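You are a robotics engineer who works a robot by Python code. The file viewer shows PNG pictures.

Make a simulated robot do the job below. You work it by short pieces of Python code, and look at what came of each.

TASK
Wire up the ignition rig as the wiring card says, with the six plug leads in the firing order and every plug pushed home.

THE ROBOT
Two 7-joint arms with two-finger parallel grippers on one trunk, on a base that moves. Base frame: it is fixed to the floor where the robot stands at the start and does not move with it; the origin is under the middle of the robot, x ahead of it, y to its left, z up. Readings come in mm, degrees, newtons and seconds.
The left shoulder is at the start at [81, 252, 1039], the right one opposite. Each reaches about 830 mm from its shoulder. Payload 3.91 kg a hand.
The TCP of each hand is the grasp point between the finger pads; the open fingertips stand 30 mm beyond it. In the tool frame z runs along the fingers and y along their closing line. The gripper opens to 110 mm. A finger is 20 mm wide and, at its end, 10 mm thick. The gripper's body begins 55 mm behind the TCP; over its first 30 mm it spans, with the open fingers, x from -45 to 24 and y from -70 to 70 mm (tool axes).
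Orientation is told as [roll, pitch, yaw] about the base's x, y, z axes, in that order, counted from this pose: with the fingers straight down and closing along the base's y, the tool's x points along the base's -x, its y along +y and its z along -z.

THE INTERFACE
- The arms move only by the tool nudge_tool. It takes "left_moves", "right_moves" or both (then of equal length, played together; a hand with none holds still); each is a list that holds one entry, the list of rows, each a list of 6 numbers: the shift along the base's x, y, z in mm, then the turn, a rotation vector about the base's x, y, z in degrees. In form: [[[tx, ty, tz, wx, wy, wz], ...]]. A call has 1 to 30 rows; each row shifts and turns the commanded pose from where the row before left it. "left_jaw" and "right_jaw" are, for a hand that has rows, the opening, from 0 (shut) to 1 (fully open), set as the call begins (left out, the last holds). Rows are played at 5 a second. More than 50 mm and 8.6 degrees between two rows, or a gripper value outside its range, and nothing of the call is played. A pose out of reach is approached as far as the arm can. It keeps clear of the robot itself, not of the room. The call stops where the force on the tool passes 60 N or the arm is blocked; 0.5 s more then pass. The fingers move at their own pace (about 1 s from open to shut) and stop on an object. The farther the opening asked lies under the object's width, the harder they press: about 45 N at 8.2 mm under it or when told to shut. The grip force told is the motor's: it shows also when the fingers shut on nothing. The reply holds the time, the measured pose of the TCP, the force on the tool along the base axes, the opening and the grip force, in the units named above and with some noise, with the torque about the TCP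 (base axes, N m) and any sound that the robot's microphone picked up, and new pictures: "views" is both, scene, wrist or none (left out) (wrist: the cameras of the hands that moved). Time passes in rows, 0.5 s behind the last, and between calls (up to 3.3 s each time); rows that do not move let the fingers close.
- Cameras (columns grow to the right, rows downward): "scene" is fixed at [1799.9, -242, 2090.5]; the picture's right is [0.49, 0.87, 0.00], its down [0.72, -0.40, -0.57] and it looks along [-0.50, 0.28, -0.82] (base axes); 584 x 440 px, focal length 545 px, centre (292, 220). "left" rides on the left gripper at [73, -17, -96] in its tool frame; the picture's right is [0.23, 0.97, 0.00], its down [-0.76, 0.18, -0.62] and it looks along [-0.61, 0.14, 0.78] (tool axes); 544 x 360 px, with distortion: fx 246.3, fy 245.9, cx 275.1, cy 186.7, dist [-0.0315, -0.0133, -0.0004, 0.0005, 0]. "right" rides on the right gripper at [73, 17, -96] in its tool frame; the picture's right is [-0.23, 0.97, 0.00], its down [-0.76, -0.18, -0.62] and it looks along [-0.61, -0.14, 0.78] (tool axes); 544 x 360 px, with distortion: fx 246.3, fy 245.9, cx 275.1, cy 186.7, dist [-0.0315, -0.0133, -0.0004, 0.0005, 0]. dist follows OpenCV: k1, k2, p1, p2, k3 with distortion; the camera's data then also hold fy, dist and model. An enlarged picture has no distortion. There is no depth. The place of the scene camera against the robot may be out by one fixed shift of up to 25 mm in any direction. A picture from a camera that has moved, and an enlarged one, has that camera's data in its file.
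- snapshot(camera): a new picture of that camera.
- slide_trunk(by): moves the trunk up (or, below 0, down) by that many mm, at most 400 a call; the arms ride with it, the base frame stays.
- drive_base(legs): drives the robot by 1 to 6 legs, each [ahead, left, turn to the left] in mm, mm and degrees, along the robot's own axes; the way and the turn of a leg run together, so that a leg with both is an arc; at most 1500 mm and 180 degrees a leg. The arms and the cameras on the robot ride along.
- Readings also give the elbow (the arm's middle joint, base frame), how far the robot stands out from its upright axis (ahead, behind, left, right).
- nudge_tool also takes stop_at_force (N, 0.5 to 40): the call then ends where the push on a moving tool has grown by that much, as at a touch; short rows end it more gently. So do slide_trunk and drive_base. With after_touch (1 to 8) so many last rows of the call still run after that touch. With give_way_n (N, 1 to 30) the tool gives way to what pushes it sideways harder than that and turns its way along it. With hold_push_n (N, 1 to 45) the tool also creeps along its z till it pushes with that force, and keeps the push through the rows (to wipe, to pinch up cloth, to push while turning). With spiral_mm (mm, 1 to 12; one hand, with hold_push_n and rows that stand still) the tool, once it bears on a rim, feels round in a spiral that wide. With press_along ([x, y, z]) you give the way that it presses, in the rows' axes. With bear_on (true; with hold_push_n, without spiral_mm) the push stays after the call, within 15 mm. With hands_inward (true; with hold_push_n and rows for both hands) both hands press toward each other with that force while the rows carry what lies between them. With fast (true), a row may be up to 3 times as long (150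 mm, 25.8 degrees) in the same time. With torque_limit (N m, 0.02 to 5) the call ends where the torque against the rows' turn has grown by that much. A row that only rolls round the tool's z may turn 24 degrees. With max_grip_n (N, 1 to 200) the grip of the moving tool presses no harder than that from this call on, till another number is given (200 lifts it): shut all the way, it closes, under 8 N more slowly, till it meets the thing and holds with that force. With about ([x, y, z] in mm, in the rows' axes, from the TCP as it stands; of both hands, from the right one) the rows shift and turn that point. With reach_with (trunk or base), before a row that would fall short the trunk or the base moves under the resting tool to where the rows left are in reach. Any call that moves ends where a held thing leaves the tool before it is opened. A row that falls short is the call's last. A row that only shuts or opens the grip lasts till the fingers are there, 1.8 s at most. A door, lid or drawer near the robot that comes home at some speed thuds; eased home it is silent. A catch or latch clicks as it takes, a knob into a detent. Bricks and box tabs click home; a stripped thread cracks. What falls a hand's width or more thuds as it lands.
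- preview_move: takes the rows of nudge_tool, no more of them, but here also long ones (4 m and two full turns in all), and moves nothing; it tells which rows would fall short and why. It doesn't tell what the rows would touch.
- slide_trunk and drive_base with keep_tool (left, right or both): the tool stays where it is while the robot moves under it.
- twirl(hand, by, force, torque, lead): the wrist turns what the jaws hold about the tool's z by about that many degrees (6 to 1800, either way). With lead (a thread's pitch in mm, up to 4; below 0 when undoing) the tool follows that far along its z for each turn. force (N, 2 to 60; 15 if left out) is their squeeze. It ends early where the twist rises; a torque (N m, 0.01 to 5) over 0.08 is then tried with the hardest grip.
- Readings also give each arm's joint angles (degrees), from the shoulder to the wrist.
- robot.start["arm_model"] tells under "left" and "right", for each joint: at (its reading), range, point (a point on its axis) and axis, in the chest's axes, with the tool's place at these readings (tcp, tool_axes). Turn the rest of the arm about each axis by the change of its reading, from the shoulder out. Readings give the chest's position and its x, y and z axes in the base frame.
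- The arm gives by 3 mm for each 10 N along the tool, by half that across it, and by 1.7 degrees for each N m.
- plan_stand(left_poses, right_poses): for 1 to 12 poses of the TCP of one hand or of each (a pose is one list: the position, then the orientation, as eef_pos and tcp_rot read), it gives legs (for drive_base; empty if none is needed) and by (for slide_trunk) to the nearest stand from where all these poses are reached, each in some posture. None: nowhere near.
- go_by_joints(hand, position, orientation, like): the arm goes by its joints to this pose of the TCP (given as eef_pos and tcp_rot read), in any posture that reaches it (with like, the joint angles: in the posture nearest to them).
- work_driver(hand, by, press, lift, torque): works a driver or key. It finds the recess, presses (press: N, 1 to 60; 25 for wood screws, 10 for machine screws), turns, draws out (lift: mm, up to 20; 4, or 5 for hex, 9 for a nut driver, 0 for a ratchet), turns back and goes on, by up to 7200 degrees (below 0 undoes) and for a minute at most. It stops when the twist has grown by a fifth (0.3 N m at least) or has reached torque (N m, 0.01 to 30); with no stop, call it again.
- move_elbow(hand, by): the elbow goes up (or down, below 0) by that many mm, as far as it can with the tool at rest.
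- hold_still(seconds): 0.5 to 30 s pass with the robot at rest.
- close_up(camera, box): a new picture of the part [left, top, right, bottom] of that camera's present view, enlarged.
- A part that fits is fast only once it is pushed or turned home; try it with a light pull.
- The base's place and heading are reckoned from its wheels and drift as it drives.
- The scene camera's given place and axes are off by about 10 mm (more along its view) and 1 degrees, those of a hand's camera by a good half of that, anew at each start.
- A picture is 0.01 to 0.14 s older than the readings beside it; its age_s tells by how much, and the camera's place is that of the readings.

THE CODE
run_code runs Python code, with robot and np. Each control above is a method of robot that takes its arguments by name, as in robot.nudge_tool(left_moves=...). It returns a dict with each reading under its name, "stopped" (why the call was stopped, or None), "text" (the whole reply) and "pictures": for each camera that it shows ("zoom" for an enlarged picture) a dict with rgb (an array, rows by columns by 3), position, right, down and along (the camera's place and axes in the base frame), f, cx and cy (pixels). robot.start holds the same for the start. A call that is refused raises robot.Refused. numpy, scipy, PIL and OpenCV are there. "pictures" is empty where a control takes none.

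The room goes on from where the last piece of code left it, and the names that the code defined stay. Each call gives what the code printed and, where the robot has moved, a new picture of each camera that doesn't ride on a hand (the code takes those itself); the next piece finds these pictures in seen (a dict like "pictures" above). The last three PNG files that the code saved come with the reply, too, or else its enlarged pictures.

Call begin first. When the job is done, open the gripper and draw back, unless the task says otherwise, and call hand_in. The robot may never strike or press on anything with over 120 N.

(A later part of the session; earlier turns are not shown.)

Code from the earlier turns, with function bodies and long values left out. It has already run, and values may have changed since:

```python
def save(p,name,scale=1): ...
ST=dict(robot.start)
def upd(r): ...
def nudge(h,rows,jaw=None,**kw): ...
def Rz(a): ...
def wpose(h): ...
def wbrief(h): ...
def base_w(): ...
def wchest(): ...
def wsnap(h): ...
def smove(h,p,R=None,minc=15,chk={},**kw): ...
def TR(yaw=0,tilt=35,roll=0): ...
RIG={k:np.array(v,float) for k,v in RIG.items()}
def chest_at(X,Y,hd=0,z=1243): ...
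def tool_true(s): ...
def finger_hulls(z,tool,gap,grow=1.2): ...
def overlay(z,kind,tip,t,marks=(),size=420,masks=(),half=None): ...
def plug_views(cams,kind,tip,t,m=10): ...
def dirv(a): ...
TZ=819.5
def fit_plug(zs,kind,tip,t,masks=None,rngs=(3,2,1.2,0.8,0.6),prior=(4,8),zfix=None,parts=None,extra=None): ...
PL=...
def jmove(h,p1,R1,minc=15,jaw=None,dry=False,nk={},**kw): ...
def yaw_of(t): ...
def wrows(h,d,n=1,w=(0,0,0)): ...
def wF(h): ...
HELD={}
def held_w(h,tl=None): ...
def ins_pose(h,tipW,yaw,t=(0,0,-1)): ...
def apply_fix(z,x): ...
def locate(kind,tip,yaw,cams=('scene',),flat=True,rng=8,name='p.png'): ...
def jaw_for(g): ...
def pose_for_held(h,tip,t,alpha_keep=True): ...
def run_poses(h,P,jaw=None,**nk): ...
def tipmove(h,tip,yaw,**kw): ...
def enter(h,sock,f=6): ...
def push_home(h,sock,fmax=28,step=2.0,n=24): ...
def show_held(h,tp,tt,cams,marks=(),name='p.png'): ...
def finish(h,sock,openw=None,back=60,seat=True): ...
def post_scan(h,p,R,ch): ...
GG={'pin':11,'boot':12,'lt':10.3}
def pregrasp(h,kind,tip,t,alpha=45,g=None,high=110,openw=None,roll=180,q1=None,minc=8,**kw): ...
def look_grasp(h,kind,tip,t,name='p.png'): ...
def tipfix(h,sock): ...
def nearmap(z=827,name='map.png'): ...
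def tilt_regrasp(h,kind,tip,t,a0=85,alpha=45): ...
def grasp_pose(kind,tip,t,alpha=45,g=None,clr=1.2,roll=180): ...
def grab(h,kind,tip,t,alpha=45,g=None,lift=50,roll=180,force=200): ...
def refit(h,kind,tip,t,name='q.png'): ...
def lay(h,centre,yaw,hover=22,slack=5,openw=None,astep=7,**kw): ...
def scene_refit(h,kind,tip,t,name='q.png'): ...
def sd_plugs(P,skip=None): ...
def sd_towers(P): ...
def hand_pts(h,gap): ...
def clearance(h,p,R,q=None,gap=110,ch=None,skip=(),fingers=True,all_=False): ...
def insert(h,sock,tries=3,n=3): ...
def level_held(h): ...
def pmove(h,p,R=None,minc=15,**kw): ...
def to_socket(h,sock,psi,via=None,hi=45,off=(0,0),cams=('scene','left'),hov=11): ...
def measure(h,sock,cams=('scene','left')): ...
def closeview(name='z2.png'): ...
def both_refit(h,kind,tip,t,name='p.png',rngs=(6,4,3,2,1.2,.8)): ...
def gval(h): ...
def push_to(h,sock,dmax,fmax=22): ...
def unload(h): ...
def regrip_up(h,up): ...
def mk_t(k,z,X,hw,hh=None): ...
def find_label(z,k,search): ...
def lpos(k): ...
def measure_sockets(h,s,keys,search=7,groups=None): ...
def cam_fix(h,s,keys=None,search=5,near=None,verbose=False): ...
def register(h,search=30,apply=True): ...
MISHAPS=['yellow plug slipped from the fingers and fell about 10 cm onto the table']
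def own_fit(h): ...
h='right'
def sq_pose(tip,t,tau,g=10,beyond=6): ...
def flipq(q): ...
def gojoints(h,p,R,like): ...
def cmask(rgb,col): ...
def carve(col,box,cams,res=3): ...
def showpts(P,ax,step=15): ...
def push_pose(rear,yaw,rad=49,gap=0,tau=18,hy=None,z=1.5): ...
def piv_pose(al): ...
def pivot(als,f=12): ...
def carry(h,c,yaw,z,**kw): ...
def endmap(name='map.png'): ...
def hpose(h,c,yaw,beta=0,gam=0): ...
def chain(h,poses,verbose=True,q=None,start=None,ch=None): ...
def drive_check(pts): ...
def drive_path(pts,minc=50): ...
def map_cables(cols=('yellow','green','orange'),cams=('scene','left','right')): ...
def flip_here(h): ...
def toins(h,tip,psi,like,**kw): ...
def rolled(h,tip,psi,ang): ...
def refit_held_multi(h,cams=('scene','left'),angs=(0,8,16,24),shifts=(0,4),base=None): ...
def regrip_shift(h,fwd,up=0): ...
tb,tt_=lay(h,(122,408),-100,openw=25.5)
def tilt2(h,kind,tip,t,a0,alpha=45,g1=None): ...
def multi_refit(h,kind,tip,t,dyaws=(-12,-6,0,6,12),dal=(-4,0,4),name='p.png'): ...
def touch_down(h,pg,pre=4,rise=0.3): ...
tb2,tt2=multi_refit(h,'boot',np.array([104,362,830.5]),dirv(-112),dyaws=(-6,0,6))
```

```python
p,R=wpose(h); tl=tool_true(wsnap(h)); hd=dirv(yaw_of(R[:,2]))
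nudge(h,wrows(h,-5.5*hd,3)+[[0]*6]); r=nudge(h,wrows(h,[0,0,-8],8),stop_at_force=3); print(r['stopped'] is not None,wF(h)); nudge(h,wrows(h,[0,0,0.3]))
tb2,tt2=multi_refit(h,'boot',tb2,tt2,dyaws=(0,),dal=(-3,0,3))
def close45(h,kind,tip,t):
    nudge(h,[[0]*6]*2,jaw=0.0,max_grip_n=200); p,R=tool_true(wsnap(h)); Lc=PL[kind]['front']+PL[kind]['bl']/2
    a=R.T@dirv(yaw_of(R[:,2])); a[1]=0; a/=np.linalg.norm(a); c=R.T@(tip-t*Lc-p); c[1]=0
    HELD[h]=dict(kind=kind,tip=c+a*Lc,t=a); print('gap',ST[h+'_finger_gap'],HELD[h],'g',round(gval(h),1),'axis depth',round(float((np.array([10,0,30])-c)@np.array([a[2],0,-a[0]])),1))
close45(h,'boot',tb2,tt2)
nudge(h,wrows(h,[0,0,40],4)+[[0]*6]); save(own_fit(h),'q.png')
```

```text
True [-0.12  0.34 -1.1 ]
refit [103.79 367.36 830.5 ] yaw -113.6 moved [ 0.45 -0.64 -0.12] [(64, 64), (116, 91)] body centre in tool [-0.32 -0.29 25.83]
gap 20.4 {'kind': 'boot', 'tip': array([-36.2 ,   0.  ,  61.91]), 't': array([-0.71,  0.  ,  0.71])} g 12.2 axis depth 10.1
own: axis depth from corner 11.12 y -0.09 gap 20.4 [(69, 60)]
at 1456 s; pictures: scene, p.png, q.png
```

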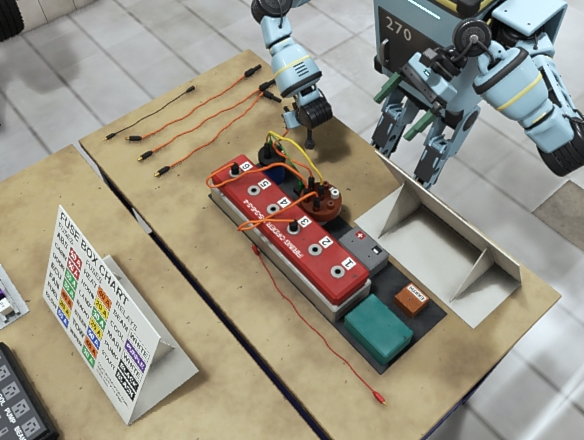

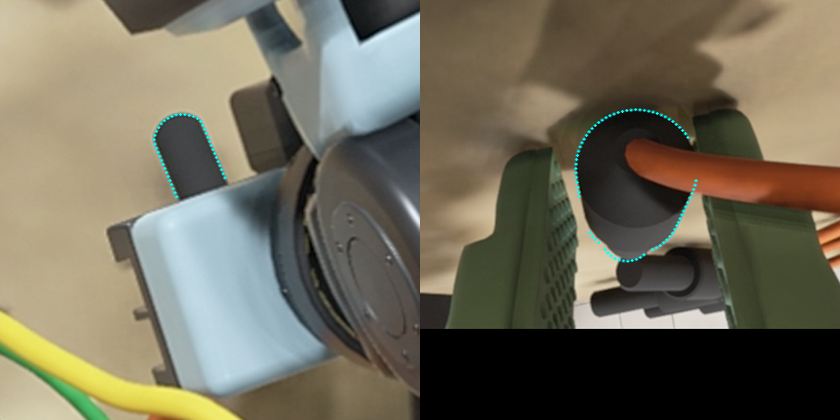

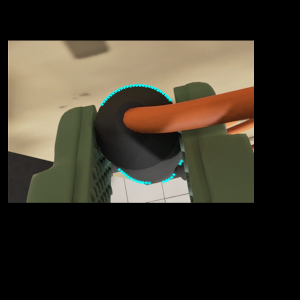

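```python
p,R=wpose(h); smove(h,p+[10,30,60],R,step=20)
toins(h,[170,540,980],50,[95,35,-100,130,-140,70,60],step=22)
tipmove(h,[215,600,1130],35,step=22); tipmove(h,[250,610,1190],30,step=22)
closeview('z3.png')
for Yb in (780,830,880):
    print(Yb,[(psi,(lambda b:b and b[1:3])(post_scan(h,*ins_pose(h,RIG['w2']-[0,0,36],psi),chest_at(-238,Yb)))) for psi in (10,20,30,40,50)])
print([(psi,clearance(h,*ins_pose(h,RIG['w2']-[0,0,36],psi),gap=28,skip=('towers',),all_=True)[:2]) for psi in (10,20,30,40,50)])
print(drive_check([(-238,820,0)]))
```

```text
right W [142.68 461.96 949.1 ] z [-0.18, -0.69, -0.71] x [0.18, 0.68, -0.71] F [-1.53  0.08 -0.2 ] gap 20.4 g 44.5 q [106, 8, -122, 93, -82, 103, 7] elb [ 116.  335. 1243.] stop None
right W [ 156.96  525.8  1049.8 ] z [0.45, 0.54, -0.71] x [0.45, 0.54, 0.71] F [-0.05 -0.61 -0.7 ] gap 20.4 g 45.4 q [102, 49, -101, 135, -132, 49, 51] elb [  22.  124. 1231.] stop None
right W [ 199.66  589.07 1198.3 ] z [0.58, 0.4, -0.71] x [0.58, 0.41, 0.7] F [ 0.    0.41 -0.1 ] gap 20.4 g 45.4 q [119, 32, -89, 123, -113, 67, 65] elb [  68.  207. 1324.] stop None
right W [ 234.81  600.82 1258.4 ] z [0.61, 0.35, -0.7] x [0.61, 0.35, 0.71] F [ 0.39  0.73 -0.2 ] gap 20.4 g 45.4 q [124, 27, -86, 112, -106, 71, 62] elb [  72.  231. 1353.] stop None
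780 [(10, (15, 36)), (20, (22, 53)), (30, (28, 71)), (40, (30, 91)), (50, (30, 99))]
830 [(10, (17, 39)), (20, (27, 54)), (30, (32, 72)), (40, (37, 91)), (50, (38, 98))]
880 [(10, (18, 40)), (20, (22, 53)), (30, (34, 70)), (40, (41, 88)), (50, (45, 102))]
[(10, [(8.1, 'engine', [-10.0, -14.0, 30.0]), (37.0, 'plugs', [0.0, 31.0, 0.0])]), (20, [(8.1, 'engine', [-10.0, -14.0, 30.0]), (33.2, 'plugs', [-10.0, 31.0, 0.0])]), (30, [(8.1, 'engine', [-10.0, -14.0, 30.0]), (27.9, 'plugs', [-10.0, 31.0, -12.0])]), (40, [(8.1, 'engine', [-10.0, -14.0, 30.0]), (22.3, 'plugs', [-24.0, 58.0, -55.0])]), (50, [(8.1, 'engine', [-10.0, -14.0, 30.0]), (16.8, 'plugs', [-24.0, 47.0, -55.0])])]
(137, 'left', 'card', [-238.0, 820.0, 0.0])
at 1464 s; pictures: scene, z3.png
```

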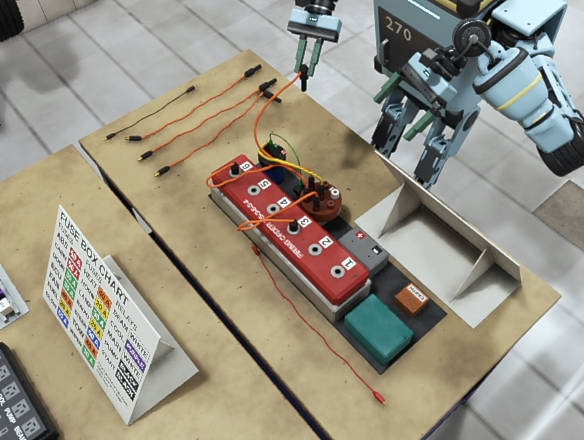

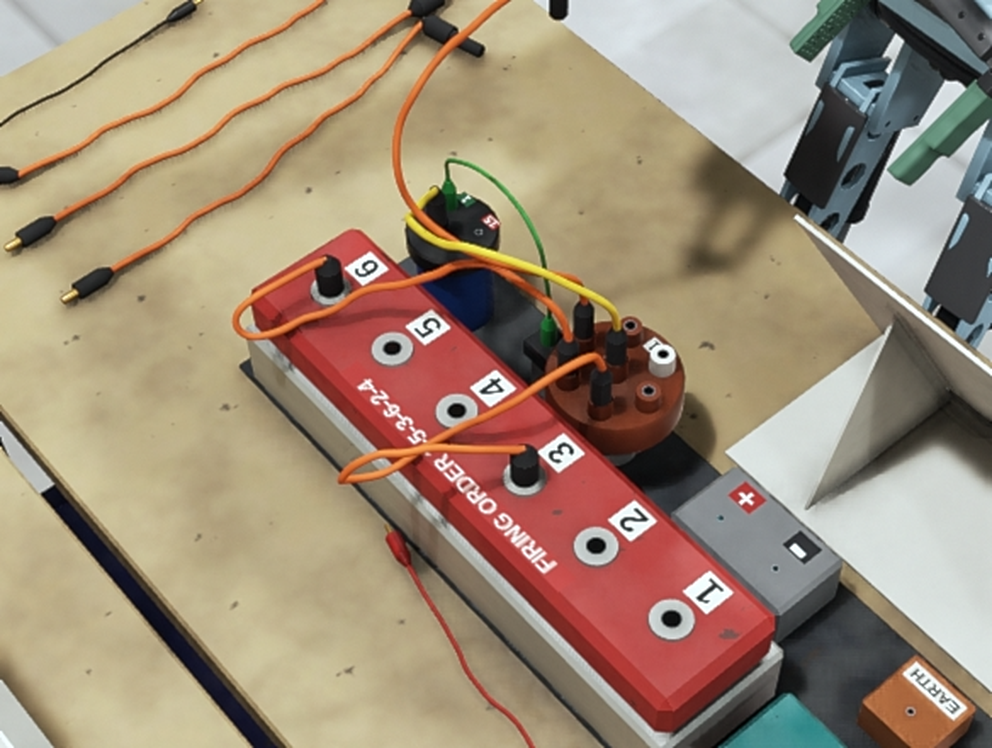

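```python
tipmove(h,[255,600,1225],30,step=22)
drive_path([(-240,820,0)]); register('left',search=20); print(base_w())
tipmove(h,[380,850,1170],28,step=20); 
tp,tt=to_socket(h,'w2',28,via=[[440,865,1080]],hi=50,off=(22,22),hov=22); closeview()
```

```text
right W [ 239.13  593.02 1292.8 ] z [0.61, 0.35, -0.7] x [0.61, 0.35, 0.71] F [-0.97 -0.17 -0.1 ] gap 20.4 g 45.3 q [126, 27, -84, 108, -101, 73, 57] elb [  63.  228. 1367.] stop None
drive clearance (136, 'left', 'card', [-240.0, 820.0, -0.0])
base [-239.29  816.95    0.22] stop None []
reg left 9 dx,dy,dpsi,dz [ 2.06  0.52  0.09 -0.61] res 0.2
reg left 21 dx,dy,dpsi,dz [ 0.12 -0.11 -0.   -0.82] res 0.58
[-241.49  817.52    0.13]
right W [ 362.44  843.85 1240.9 ] z [0.62, 0.34, -0.71] x [0.63, 0.33, 0.7] F [-0.17  0.15 -0.1 ] gap 20.4 g 44.6 q [118, 14, -87, 80, -106, 64, 44] elb [ 101.  512. 1324.] stop None
home clearance [(5.1, 'towers', [-10.0, -14.0, 30.0]), (8.1, 'engine', [-10.0, -14.0, 30.0]), (29.0, 'plugs', [-10.0, 31.0, -12.0])]
right W [ 426.78  854.21 1147.6 ] z [0.63, 0.33, -0.71] x [0.62, 0.33, 0.71] F [ 0.58  0.26 -0.5 ] gap 20.4 g 45.4 q [109, 8, -92, 65, -110, 53, 38] elb [ 113.  552. 1273.] stop None
right W [ 425.27  866.15 1070.5 ] z [0.62, 0.34, -0.71] x [0.62, 0.34, 0.71] F [ 0.14 -0.66 -0.3 ] gap 20.4 g 44.6 q [102, 6, -95, 64, -116, 48, 41] elb [ 115.  558. 1227.] stop None
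right W [ 425.71  860.98 1039.8 ] z [0.63, 0.33, -0.71] x [0.62, 0.33, 0.71] F [-0.51  0.44  0.4 ] gap 20.4 g 44.5 q [100, 6, -96, 63, -119, 45, 42] elb [ 114.  558. 1217.] stop None
no fix right
no fix right
held right tip [-33.59   0.79  64.86] t [-68.98   0.52  72.39] d [ 0.   -0.    0.01] | tilt [1.36 0.29] [(99, 69), (96, 83), (71, 6)]
offset [21.89 22.49 21.23]
at 1475 s; pictures: scene, p.png, z2.png
```

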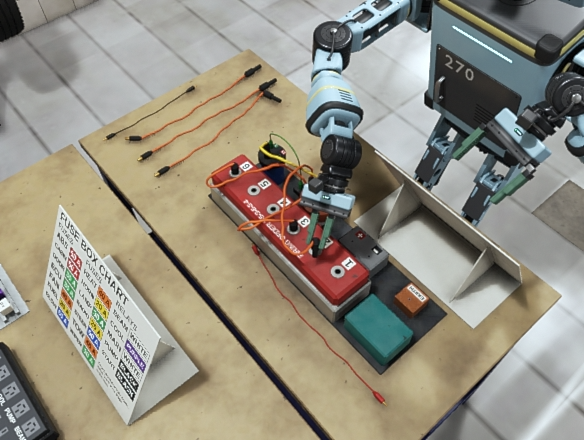

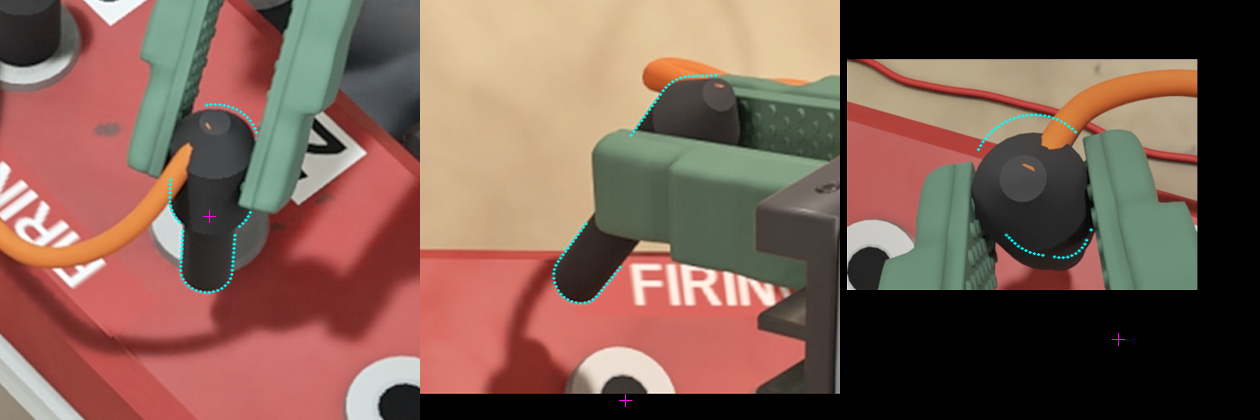

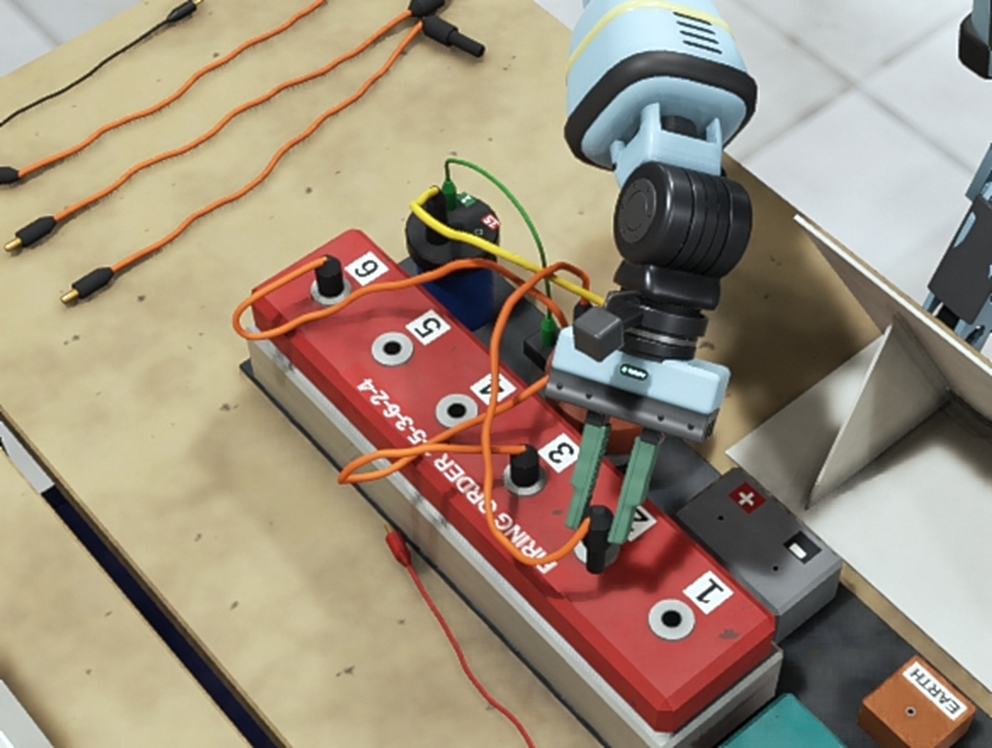

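```python
def measure2(h,sock,cams=('scene','left'),name='p.png',guess=None):
    H=HELD[h]; tl=tool_true(wsnap(h)); tip,t=guess or held_w(h,tl); gap=ST[h+'_finger_gap']
    zs=plug_views(cams,H['kind'],tip,t,m=14); zs=[z if c=='scene' else apply_fix(z,cam_fix(c,wsnap(c),near=RIG[sock])) for c,z in zip(cams,zs)]
    masks=[finger_hulls(z,tl,gap,3.0) for z in zs]
    tp,tt,info=fit_plug(zs,H['kind'],tip,t,masks,rngs=(4,3,2,1.2,.8,.6),prior=(4,3))
    print('offset',tp-RIG[sock],'tilt',np.degrees(tt[:2]),info,'vs held',tp-tip)
    save(np.hstack([overlay(z,H['kind'],tp,tt,[RIG[sock]],masks=m,size=500) for z,m in zip(zs,masks)]),name); return tp,tt
HELD[h]=dict(kind='boot',tip=np.array([-36.9,0,61.2]),t=np.array([-.707,0,.707]))
tp,tt=measure2(h,'w2'); save(wsnap(h),'r.png',2)
```

```text
offset [21.91 22.49 21.24] tilt [ 1.91 -0.19] [(95, 65), (79, 79)] vs held [ 4.74  1.63 -0.24]
at 1475 s; pictures: p.png, r.png
```

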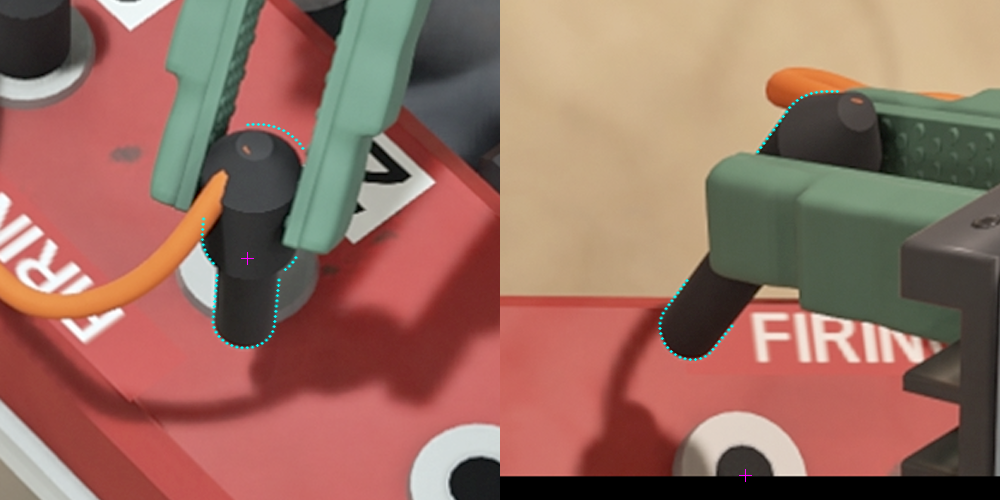

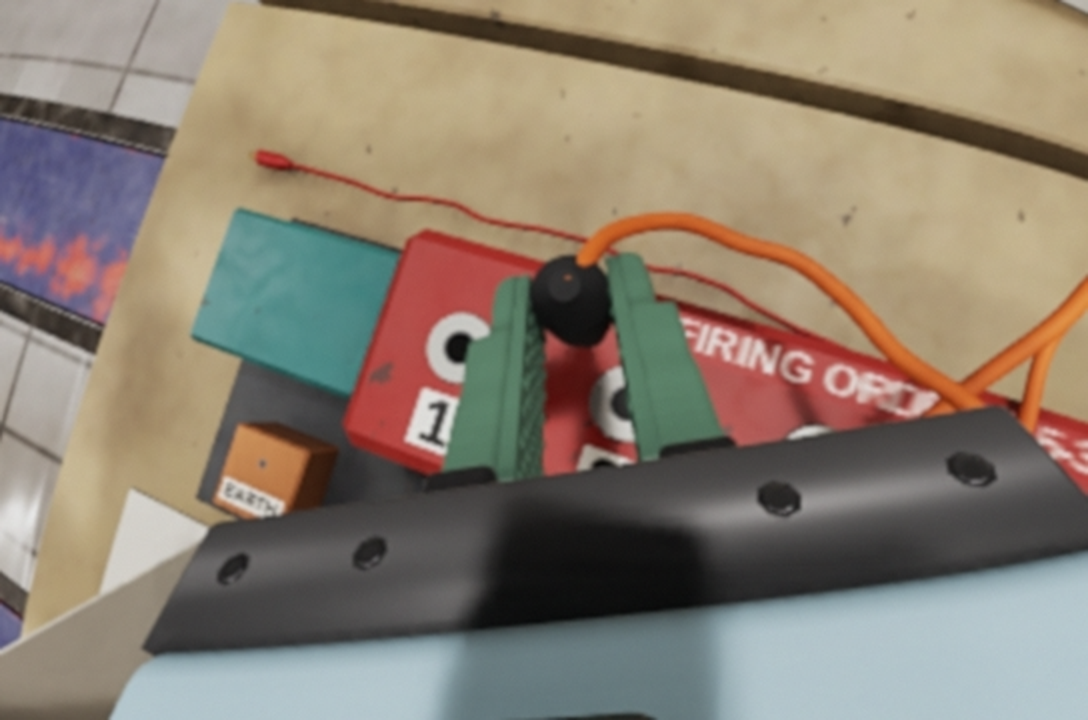

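```python
nudge(h,wrows(h,[-21.9,-22.5,0],4)+wrows(h,[0,0,-13],3)+[[0]*6]*2)
x=cam_fix(h,wsnap(h),near=RIG['w2'],verbose=True,search=8)
g=(RIG['w2']+[0,0,8.2],np.array([0,0,-1.]))
show_held(h,*g,('scene','left','right'),marks=[RIG['w2']],name='q.png'); print(tipfix(h,'w2'))
tp,tt=measure2(h,'w2',guess=g)
```

```text
fix right ['w1', 'n1'] [ 2.56  1.5  -0.04  0.02 -0.04  0.  ] res [0.03 0.03]
fix right ['w1', 'n1'] [ 2.54  1.67 -0.26  0.02 -0.04  0.  ] res [0.03 0.03]
fix right ['w1', 'n1'] [ 2.55  1.65 -0.23  0.02 -0.04  0.  ] res [0.03 0.03]
[ 0.11 -0.39  7.32]
offset [1.62 0.6  7.51] tilt [ 1.75 -0.19] [(97, 54), (78, 76)] vs held [ 1.62  0.6  -0.69]
at 1477 s; pictures: scene, q.png, p.png
```

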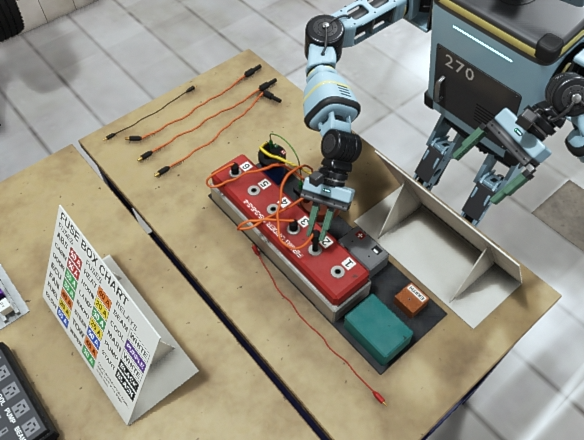

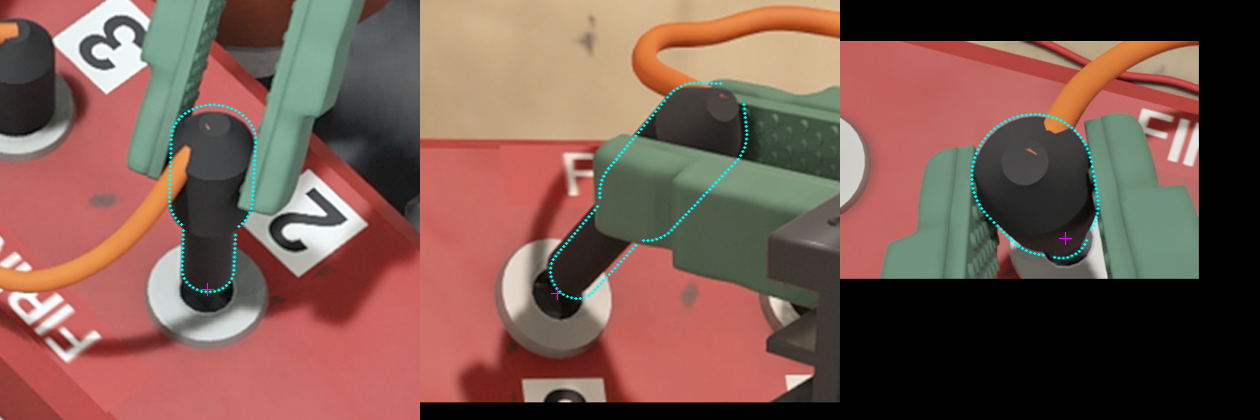

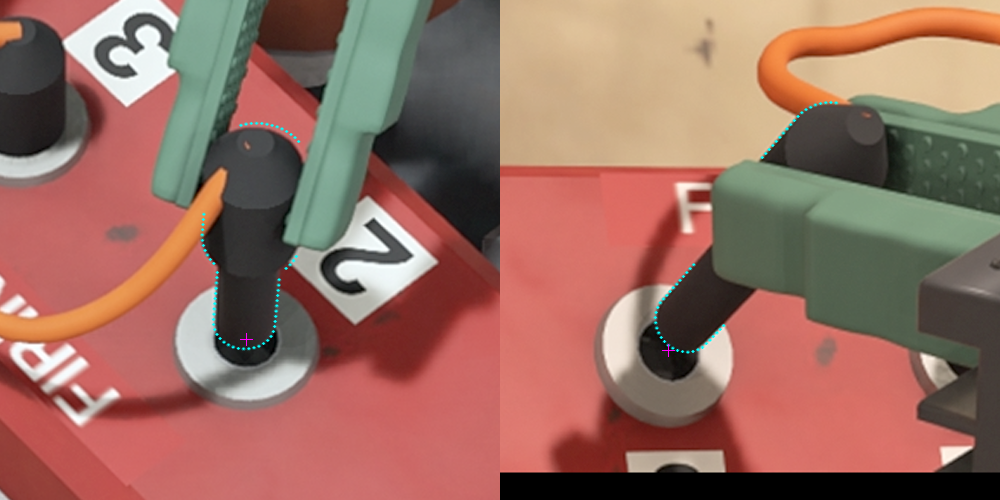

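```python
nudge(h,wrows(h,[-0.5,0.1,-4],2)+[[0]*6]*2)
r=enter(h,'w2',f=6); e=tipfix(h,'w2'); print(e)
if e[2]<-5:
    sn=push_home(h,'w2',fmax=30,step=2); print(sn,tipfix(h,'w2'))
```

```text
enter: depth 2.6 F [0.9  1.11 0.1 ] True []
[-0.85 -0.56 -4.17]
at 1480 s; pictures: scene, 3636_zoom.png, 3637_zoom.png, 3638_zoom.png
```

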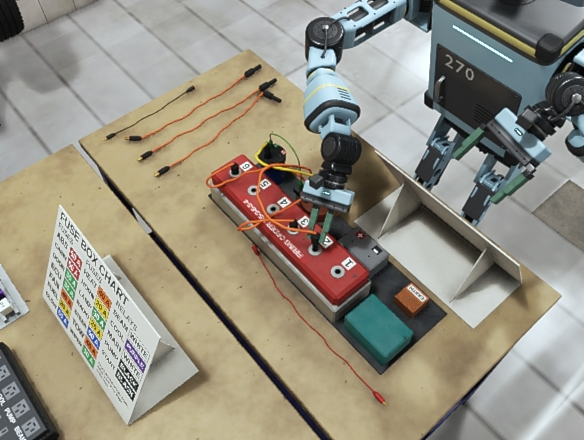

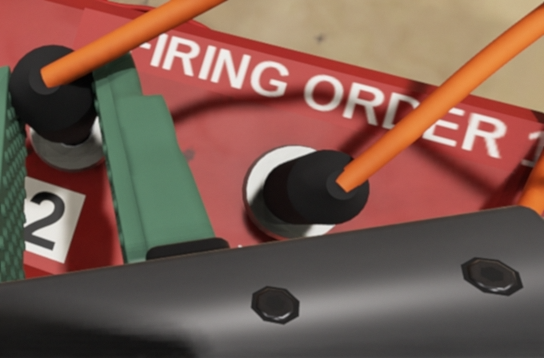

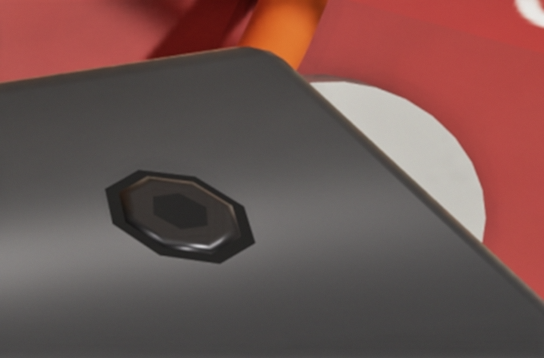

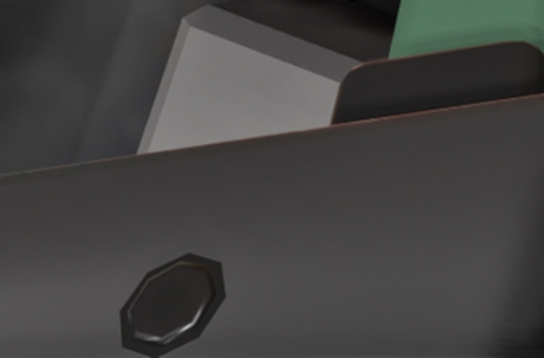

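```python
for i in range(4):
    F=wF(h); lat=np.clip(F[:2]*0.15,-0.4,0.4); nudge(h,wrows(h,[lat[0],lat[1],-1.5],2)+[[0]*6]*2); e=tipfix(h,'w2'); print(e,wF(h))
    if wF(h)[2]>8: break
if e[2]<-6.5:
    sn=push_home(h,'w2',fmax=30,step=2); print(sn,tipfix(h,'w2'))
closeview()
```

```text
[-0.91 -0.69 -7.07] [-0.95 -0.89  0.8 ]
[-0.97 -0.72 -7.3 ] [-0.71 -0.75  2.  ]
[-0.89 -0.71 -8.48] [-1.1  -1.47  1.3 ]
[ -0.99  -0.68 -10.69] [-0.78 -0.63 -0.7 ]
  d 13.4 F [-0.15 -0.58 -0.2 ] []
  d 15.4 F [ 0.07 -0.95  5.8 ] []
  d 18.3 F [ 0.73 -0.39  4.7 ] []
  d 18.6 F [-0.03 -1.75  4.1 ] []
  d 20.4 F [-0.46 -0.6   4.4 ] []
  d 20.5 F [-0.37 -0.63  7.3 ] []
  d 20.9 F [-0.08 -0.7   9.9 ] []
  d 20.9 F [-0.51 -1.21 13.3 ] []
  d 23.0 F [-1.13 -2.4  15.1 ] []
  d 22.8 F [-0.57 -2.23 17.9 ] []
  d 25.2 F [-0.11 -2.04 19.1 ] []
  d 26.1 F [-0.69 -2.71 16.6 ] []
  d 27.8 F [ 0.48 -0.54 17.3 ] []
  d 29.3 F [-0.32 -1.67 18.8 ] []
  d 31.3 F [-0.49 -1.11 19.4 ] []
  d 33.1 F [-1.36 -0.07 18.2 ] []
  d 34.9 F [-2.11 -0.6  20.1 ] []
  d 36.1 F [-2.12 -1.83 21.8 ] ['heard: snap']
fix right ['w1', 'n1'] [ 2.52  2.11 -0.66  0.01 -0.02 -0.02] res [0.03 0.04]
True [ -0.47  -1.09 -36.71]
at 1500 s; pictures: scene, z2.png
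```

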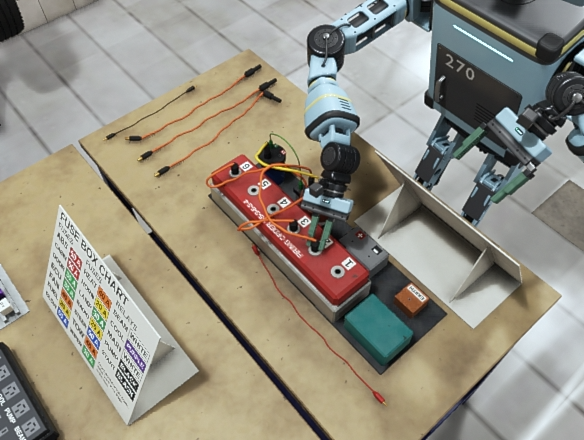

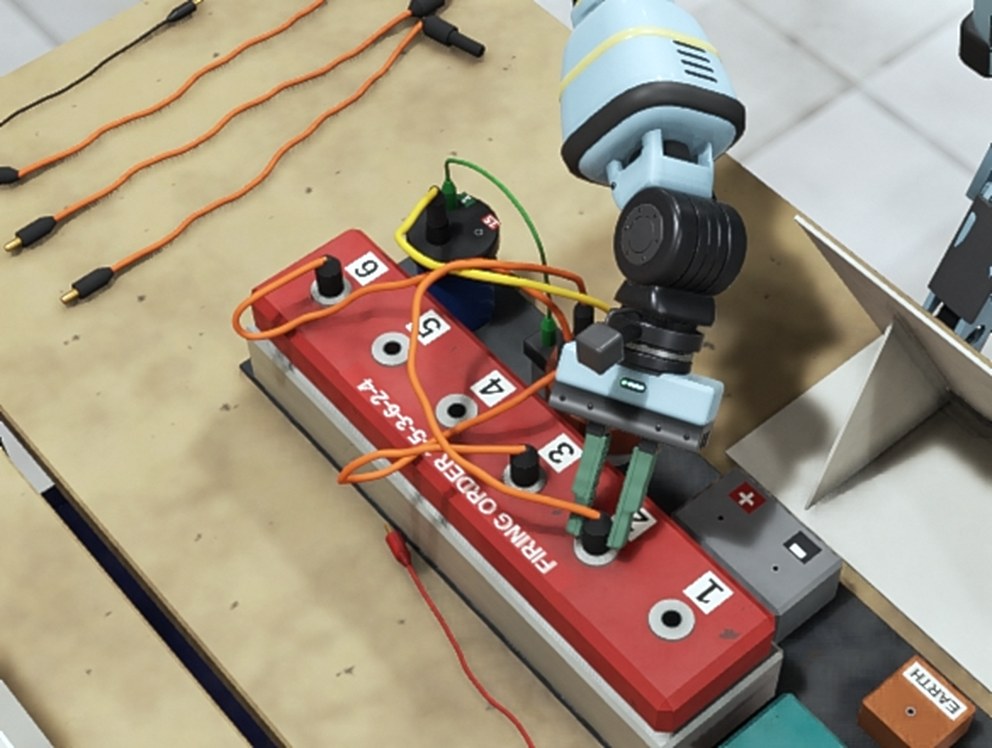

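```python
print(finish(h,'w2',seat=True,back=60))
p,R=wpose(h); smove(h,p-60*R[:,2]+[0,0,60],minc=5); smove(h,[250,690,1220],TR(20,40,0))
map_cables()
drive_path([(-240,560,0)]); register(h,search=20); print(base_w())
```

```text
seat d 36.6 F [-0.76 -2.18 24.  ] []
pull: depth 36.6 F [-0.51  0.44 -4.8 ]
right W [ 365.4   820.19 1024.8 ] z [0.62, 0.33, -0.71] x [0.62, 0.33, 0.71] F [-0.73 -0.02  0.3 ] gap 29.4 g 0.0 q [99, 19, -98, 86, -130, 50, 57] elb [ 106.  490. 1210.] stop None
[]
True
right W [ 329.01  801.69 1124.9 ] z [0.62, 0.33, -0.71] x [0.63, 0.33, 0.71] F [ 0.36 -0.2  -0.7 ] gap 29.4 g 0.0 q [109, 25, -93, 99, -121, 59, 57] elb [  94.  451. 1268.] stop None
right W [ 251.47  687.9  1222.4 ] z [0.61, 0.22, -0.76] x [0.72, 0.26, 0.65] F [-0.41  0.41  0.3 ] gap 29.4 g 0.1 q [121, 43, -88, 117, -105, 74, 58] elb [  30.  360. 1323.] stop None
drive clearance (137, 'left', 'card', [-241.0, 732.0, 0.0])
base [-242.03  563.93    0.03] stop None []
reg right 7 dx,dy,dpsi,dz [-3.75 -0.12  0.02 -0.04] res 0.11
reg right 12 dx,dy,dpsi,dz [-0.03  0.06 -0.01  0.05] res 0.23
[-238.28  564.07    0.02]
at 1518 s; pictures: scene, cab.png
```

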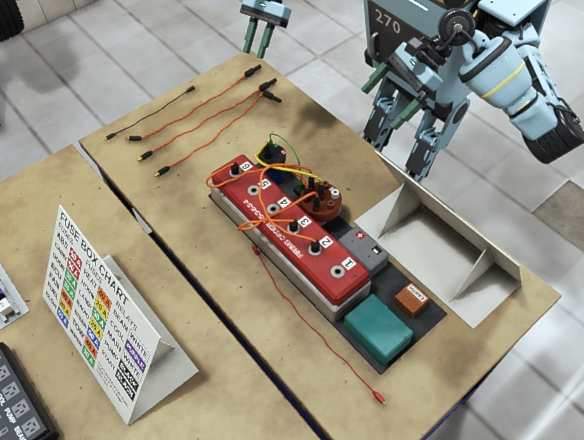

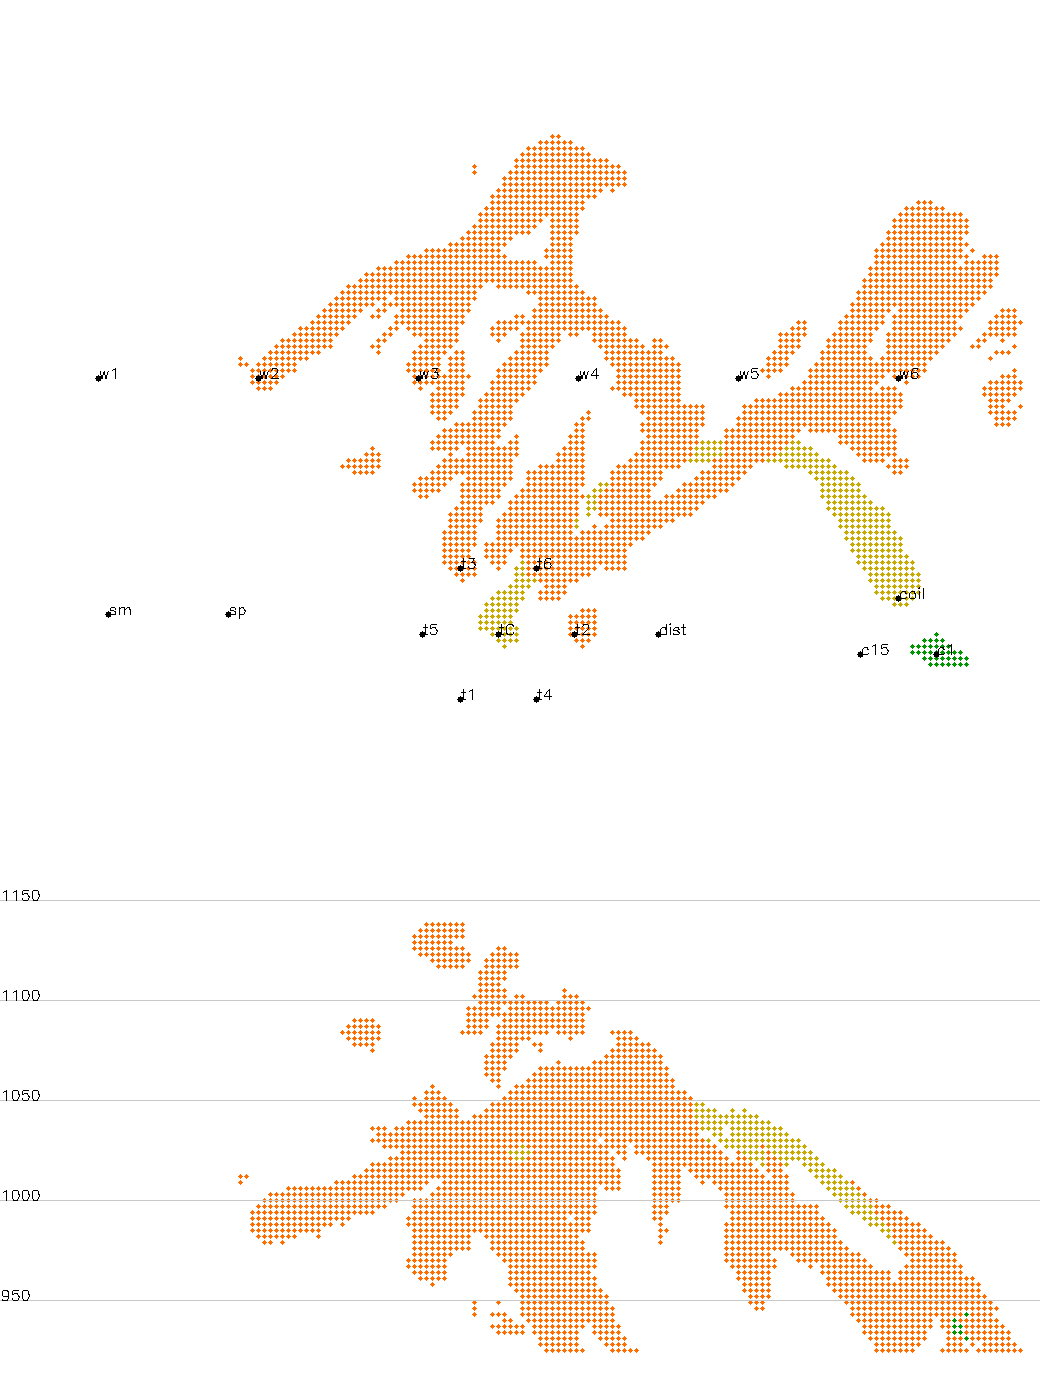

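```python
smove(h,[270,260,1150],TR(10,58,0),jaw=jaw_for(30)); flip_here(h)
tipB,tB=locate('pin',[560,297],1,cams=('scene',))
pg,Rg=grasp_pose('pin',tipB,tB,45,g=11); print(post_scan(h,pg,Rg,None))
jmove(h,[330,270,1100],Rg,q1=[90,55,-75,110,50,-65,52])
tipB,tB=pregrasp(h,'pin',tipB,tB,high=100)
grab(h,'pin',tipB,tB,lift=0); a=own_fit(h)
nudge(h,wrows(h,[0,0,30],3)+[[0]*6]); b=own_fit(h); robot.hold_still(seconds=4); c=own_fit(h); save(np.hstack([a,b,c]),'q.png')
```

```text
right W [ 269.71  259.15 1149.2 ] z [0.84, 0.15, -0.53] x [0.52, 0.09, 0.85] F [ 0.32  0.02 -0.1 ] gap 29.4 g 0.1 q [107, 74, -92, 128, -135, 52, 60] elb [ -97.    5. 1246.] stop None
right W [ 269.73  259.25 1148.8 ] z [0.83, 0.16, -0.53] x [0.52, 0.09, 0.85] F [-0.24 -0.14 -0.9 ] gap 29.4 g 0.1 q [106, 74, -91, 128, 45, -52, -120] elb [ -96.    0. 1243.] stop None
pin tip [558.97 296.92 828.01] yaw 1.0 pitch 0.0 [(146, 135)]
None
right W [ 330.75  269.11 1099.  ] z [0.7, 0.01, -0.71] x [-0.71, -0.02, -0.7] F [ 0.05 -0.22 -0.7 ] gap 29.4 g 0.0 q [80, 56, -62, 111, 47, -73, 51] elb [ -17.   54. 1170.] stop None
grasp clearance (112.5, 'engine', [-24.0, 70.0, -70.0])
right W [509.57 296.65 950.3 ] z [0.71, 0.01, -0.71] x [-0.71, -0.01, -0.71] F [-0.49 -0.29  0.2 ] gap 29.4 g 0.1 q [80, 23, -69, 48, 46, -43, 30] elb [  80.  206. 1124.] stop None
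right W [510.06 298.59 871.8 ] z [0.71, 0.01, -0.71] x [-0.71, -0.01, -0.71] F [-1.05 -0.87  0.6 ] gap 29.4 g 0.1 q [76, 14, -67, 27, 49, -30, 21] elb [  85.  261. 1105.] stop None
lateral 1.2 dz -0.1 dyaw -0.1 [(95, 92)]
touch True [-2.52 -1.89 -1.98] F [-2.04  0.11  3.4 ]
closed gap 15.3 g 45.3 [-19.68   0.    50.04] [-0.7   0.    0.71]
own: axis depth from corner 8.78 y -0.05 gap 15.3 [(46, 32)]
own: axis depth from corner 8.8 y -0.1 gap 15.3 [(46, 32)]
own: axis depth from corner 8.81 y -0.09 gap 15.3 [(46, 32)]
at 1545 s; pictures: scene, p.png, q.png
```

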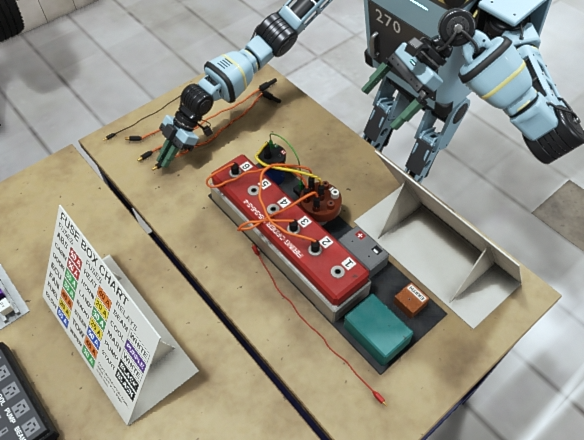

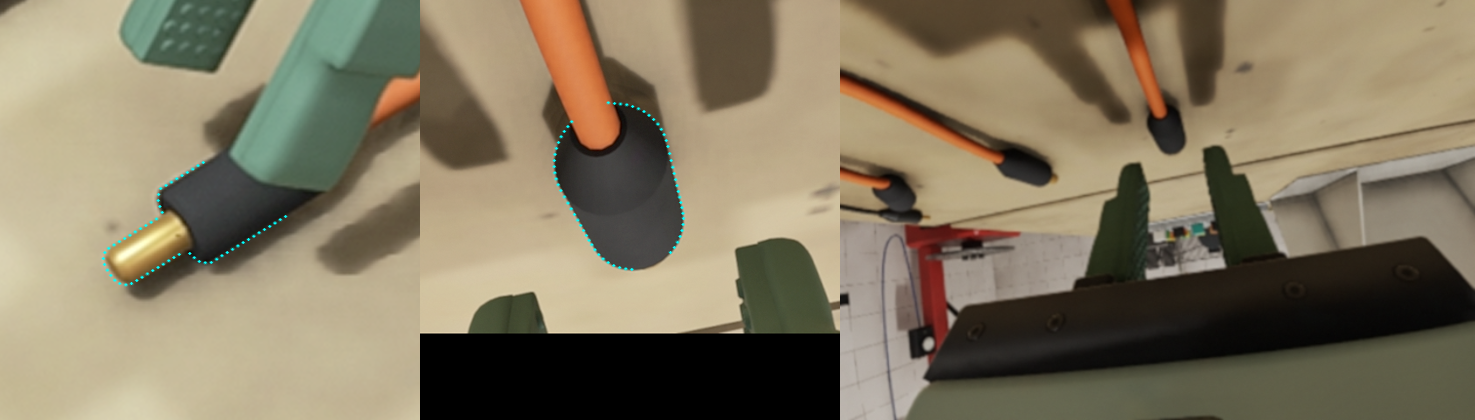

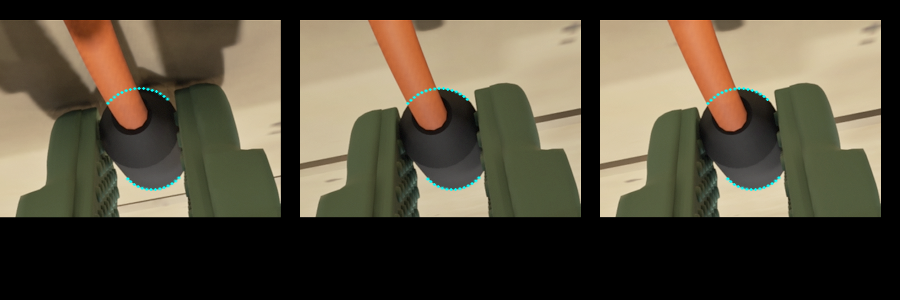

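```python
print(gval(h))
WB=[((500,340,960),2,178),((450,385,1060),5,165),((370,440,1160),8,140),((260,560,1140),12,110)]
ims=[]
for w in WB:
    pmove(h,*rolled(h,*w),step=14,astep=4,minc=10); ims.append(own_fit(h))
save(np.hstack(ims),'q.png'); nearmap()
```

```text
12.0881140010008
right W [475.52 320.59 935.6 ] z [0.71, 0.02, -0.71] x [-0.71, -0.04, -0.71] F [-0.66 -0.14  1.4 ] gap 0.0 g 33.0 q [58, 11, -21, 61, 14, -59, 12] elb [  41.  260. 1029.] stop stopped in row 8 (right hand): the held thing left the tool; the commanded pose is now the measured one
Traceback (most recent call last):
  File "code221", line 5, in <module>
    pmove(h,*rolled(h,*w),step=14,astep=4,minc=10); ims.append(own_fit(h))
    ~~~~~^^^^^^^^^^^^^^^^^^^^^^^^^^^^^^^^^^^^^^^^^
  File "code89", line 10, in pmove
    if r['stopped']: raise RuntimeError(r['stopped'])
                     ^^^^^^^^^^^^^^^^^^^^^^^^^^^^^^^^
RuntimeError: stopped in row 8 (right hand): the held thing left the tool; the commanded pose is now the measured one
at 1547 s; pictures: scene
```

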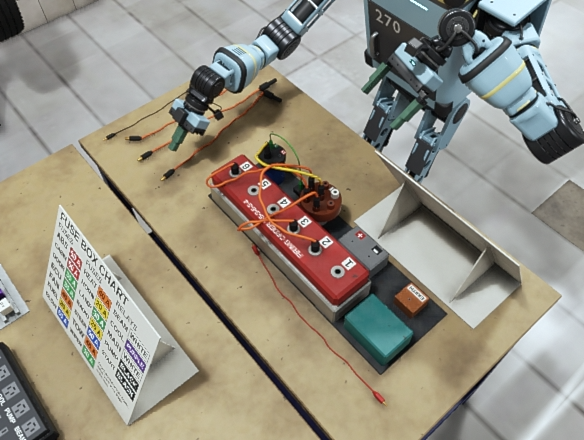

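```python
MISHAPS.append('orange pin (lead 4) slipped from the fingers in a slow lift and fell ~8 cm onto the table'); HELD.pop(h,None)
nudge(h,[[0]*6]*2,jaw=jaw_for(30)); p,R=wpose(h); pmove(h,p+[-30,0,60],minc=5)
endmap(); print(MISHAPS)
```

```text
right W [444.56 318.15 995.4 ] z [0.71, 0.02, -0.71] x [-0.71, -0.04, -0.71] F [ 0.29 -0.07 -0.9 ] gap 30.1 g 0.1 q [56, 14, -20, 77, 14, -72, 14] elb [  32.  243. 1023.] stop None
['yellow plug slipped from the fingers and fell about 10 cm onto the table', 'orange pin (lead 4) slipped from the fingers in a slow lift and fell ~8 cm onto the table']
at 1548 s; pictures: scene, map.png
```

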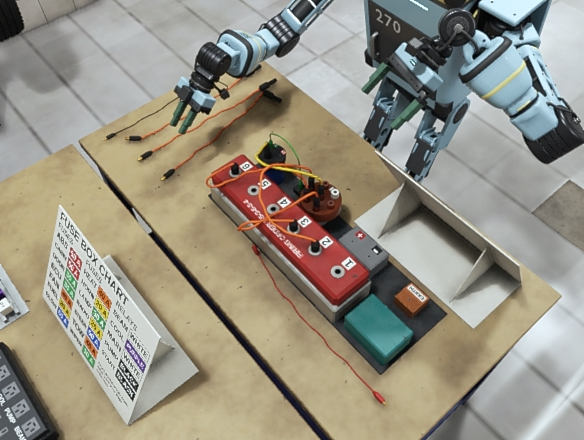

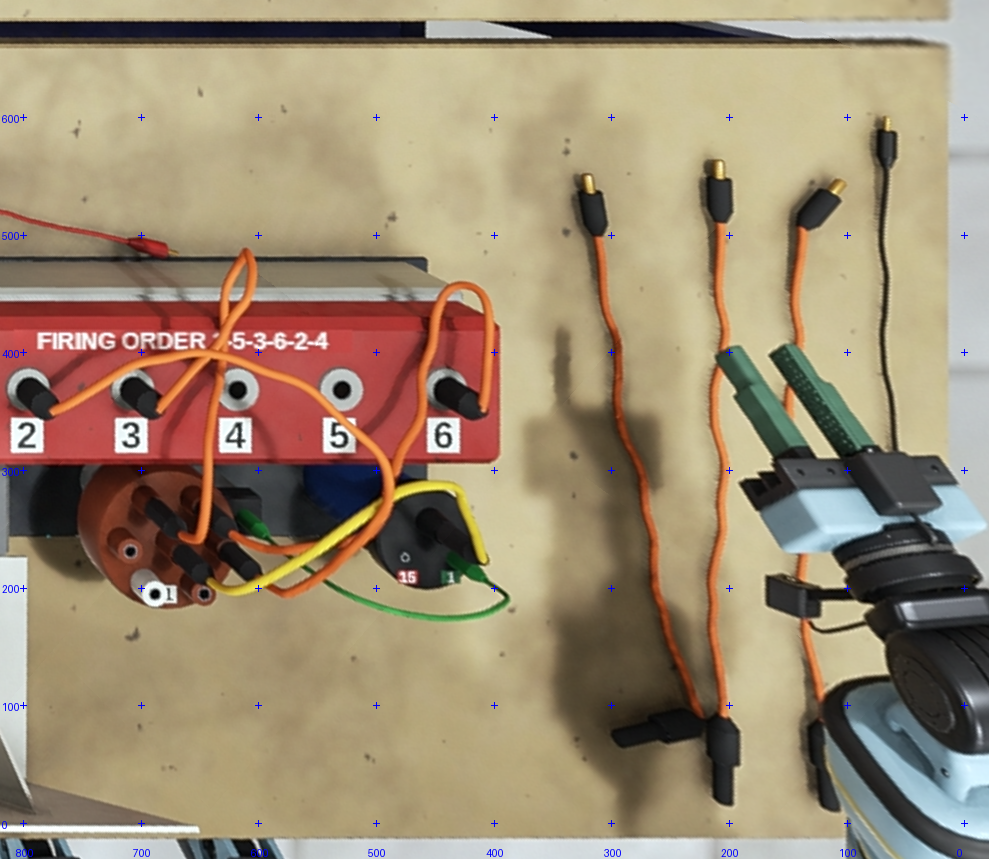

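```python
r=upd(robot.slide_trunk(by=-50)); print(r['stopped'],wchest()[0]); wbrief('left'); print(clearance('left',*wpose('left'),q=ST['left_joint angles'],all_=True))
tipB,tB=locate('pin',[553,321],12,cams=('scene',))
tipB,tB=pregrasp(h,'pin',tipB,tB,high=80)
grab(h,'pin',tipB,tB,lift=0,g=10); print(gval(h)); ims=[own_fit(h)]
for d in ([0,0,15],[0,0,15],[-8,0,0],[-8,0,0],[0,10,0]):
    r=nudge(h,wrows(h,d,2)+[[0]*6]); print(d,wF(h),ST['right_ft_torque'],ST['right_grasp_force'],r['stopped']); ims.append(own_fit(h))
    if r['stopped']: break
save(np.vstack([np.hstack(ims[:3]),np.hstack((ims[3:]+ims[:3])[:3])]),'q.png')
```

```text
None [-206.57  566.63 1191.6 ]
left W [ 196.23  816.6  1220.5 ] z [0.68, -0.18, -0.71] x [0.68, -0.18, 0.71] F [-0.92 -0.38  0.7 ] gap 109.8 g 0.1 q [99, 58, -36, 134, 77, -101, -130] elb [   9. 1091. 1167.] stop None
[(80.3, 'card', 'arm'), (230.0, 'plugs', [-10.0, 55.0, 30.0]), (256.8, 'towers', [-10.0, 55.0, 30.0])]
pin tip [553.19 323.2  828.02] yaw 9.8 pitch 0.0 [(141, 131)]
grasp clearance (97.7, 'engine', [-24.0, 70.0, -55.0])
right W [506.06 316.12 930.9 ] z [0.7, 0.12, -0.71] x [-0.7, -0.12, -0.71] F [ 0.63  0.05 -0.2 ] gap 30.1 g 0.1 q [70, 11, -15, 64, 20, -64, -1] elb [ 77. 255. 988.] stop None
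right W [505.23 314.47 867.2 ] z [0.69, 0.12, -0.71] x [-0.7, -0.12, -0.7] F [ 0.19 -0.05  0.9 ] gap 30.1 g 0.0 q [67, 10, -15, 57, 20, -56, -3] elb [ 66. 263. 974.] stop None
lateral 1.1 dz 0.5 dyaw -0.0 [(96, 90)]
touch True [ 1.79  0.01 -0.68] F [-0.2  -0.36  0.2 ]
closed gap 15.3 g 44.9 [-17.88   0.    46.66] [-0.71  0.    0.7 ]
8.425950977890565
own: axis depth from corner 8.39 y -0.18 gap 15.3 [(47, 32)]
[0, 0, 15] [-0.39 -0.31 -0.1 ] [-0.02, -0.02, 0.02] 45.2 None
own: axis depth from corner 8.4 y -0.25 gap 15.3 [(47, 31)]
[0, 0, 15] [-0.22 -0.05 -0.7 ] [0.03, -0.02, 0.01] 45.1 None
own: axis depth from corner 8.45 y -0.19 gap 15.3 [(48, 32)]
[-8, 0, 0] [-0.75  0.71  0.3 ] [0.0, 0.0, 0.02] 44.5 None
own: axis depth from corner 8.42 y -0.21 gap 15.3 [(48, 32)]
[-8, 0, 0] [0.22 0.05 0.  ] [0.02, 0.02, -0.01] 45.1 None
own: axis depth from corner 8.45 y -0.2 gap 15.3 [(48, 32)]
[0, 10, 0] [ 0.85 -0.73  0.  ] [0.03, -0.01, 0.0] 45.3 None
own: axis depth from corner 8.42 y -0.21 gap 15.3 [(48, 33)]
at 1561 s; pictures: scene, p.png, q.png
```

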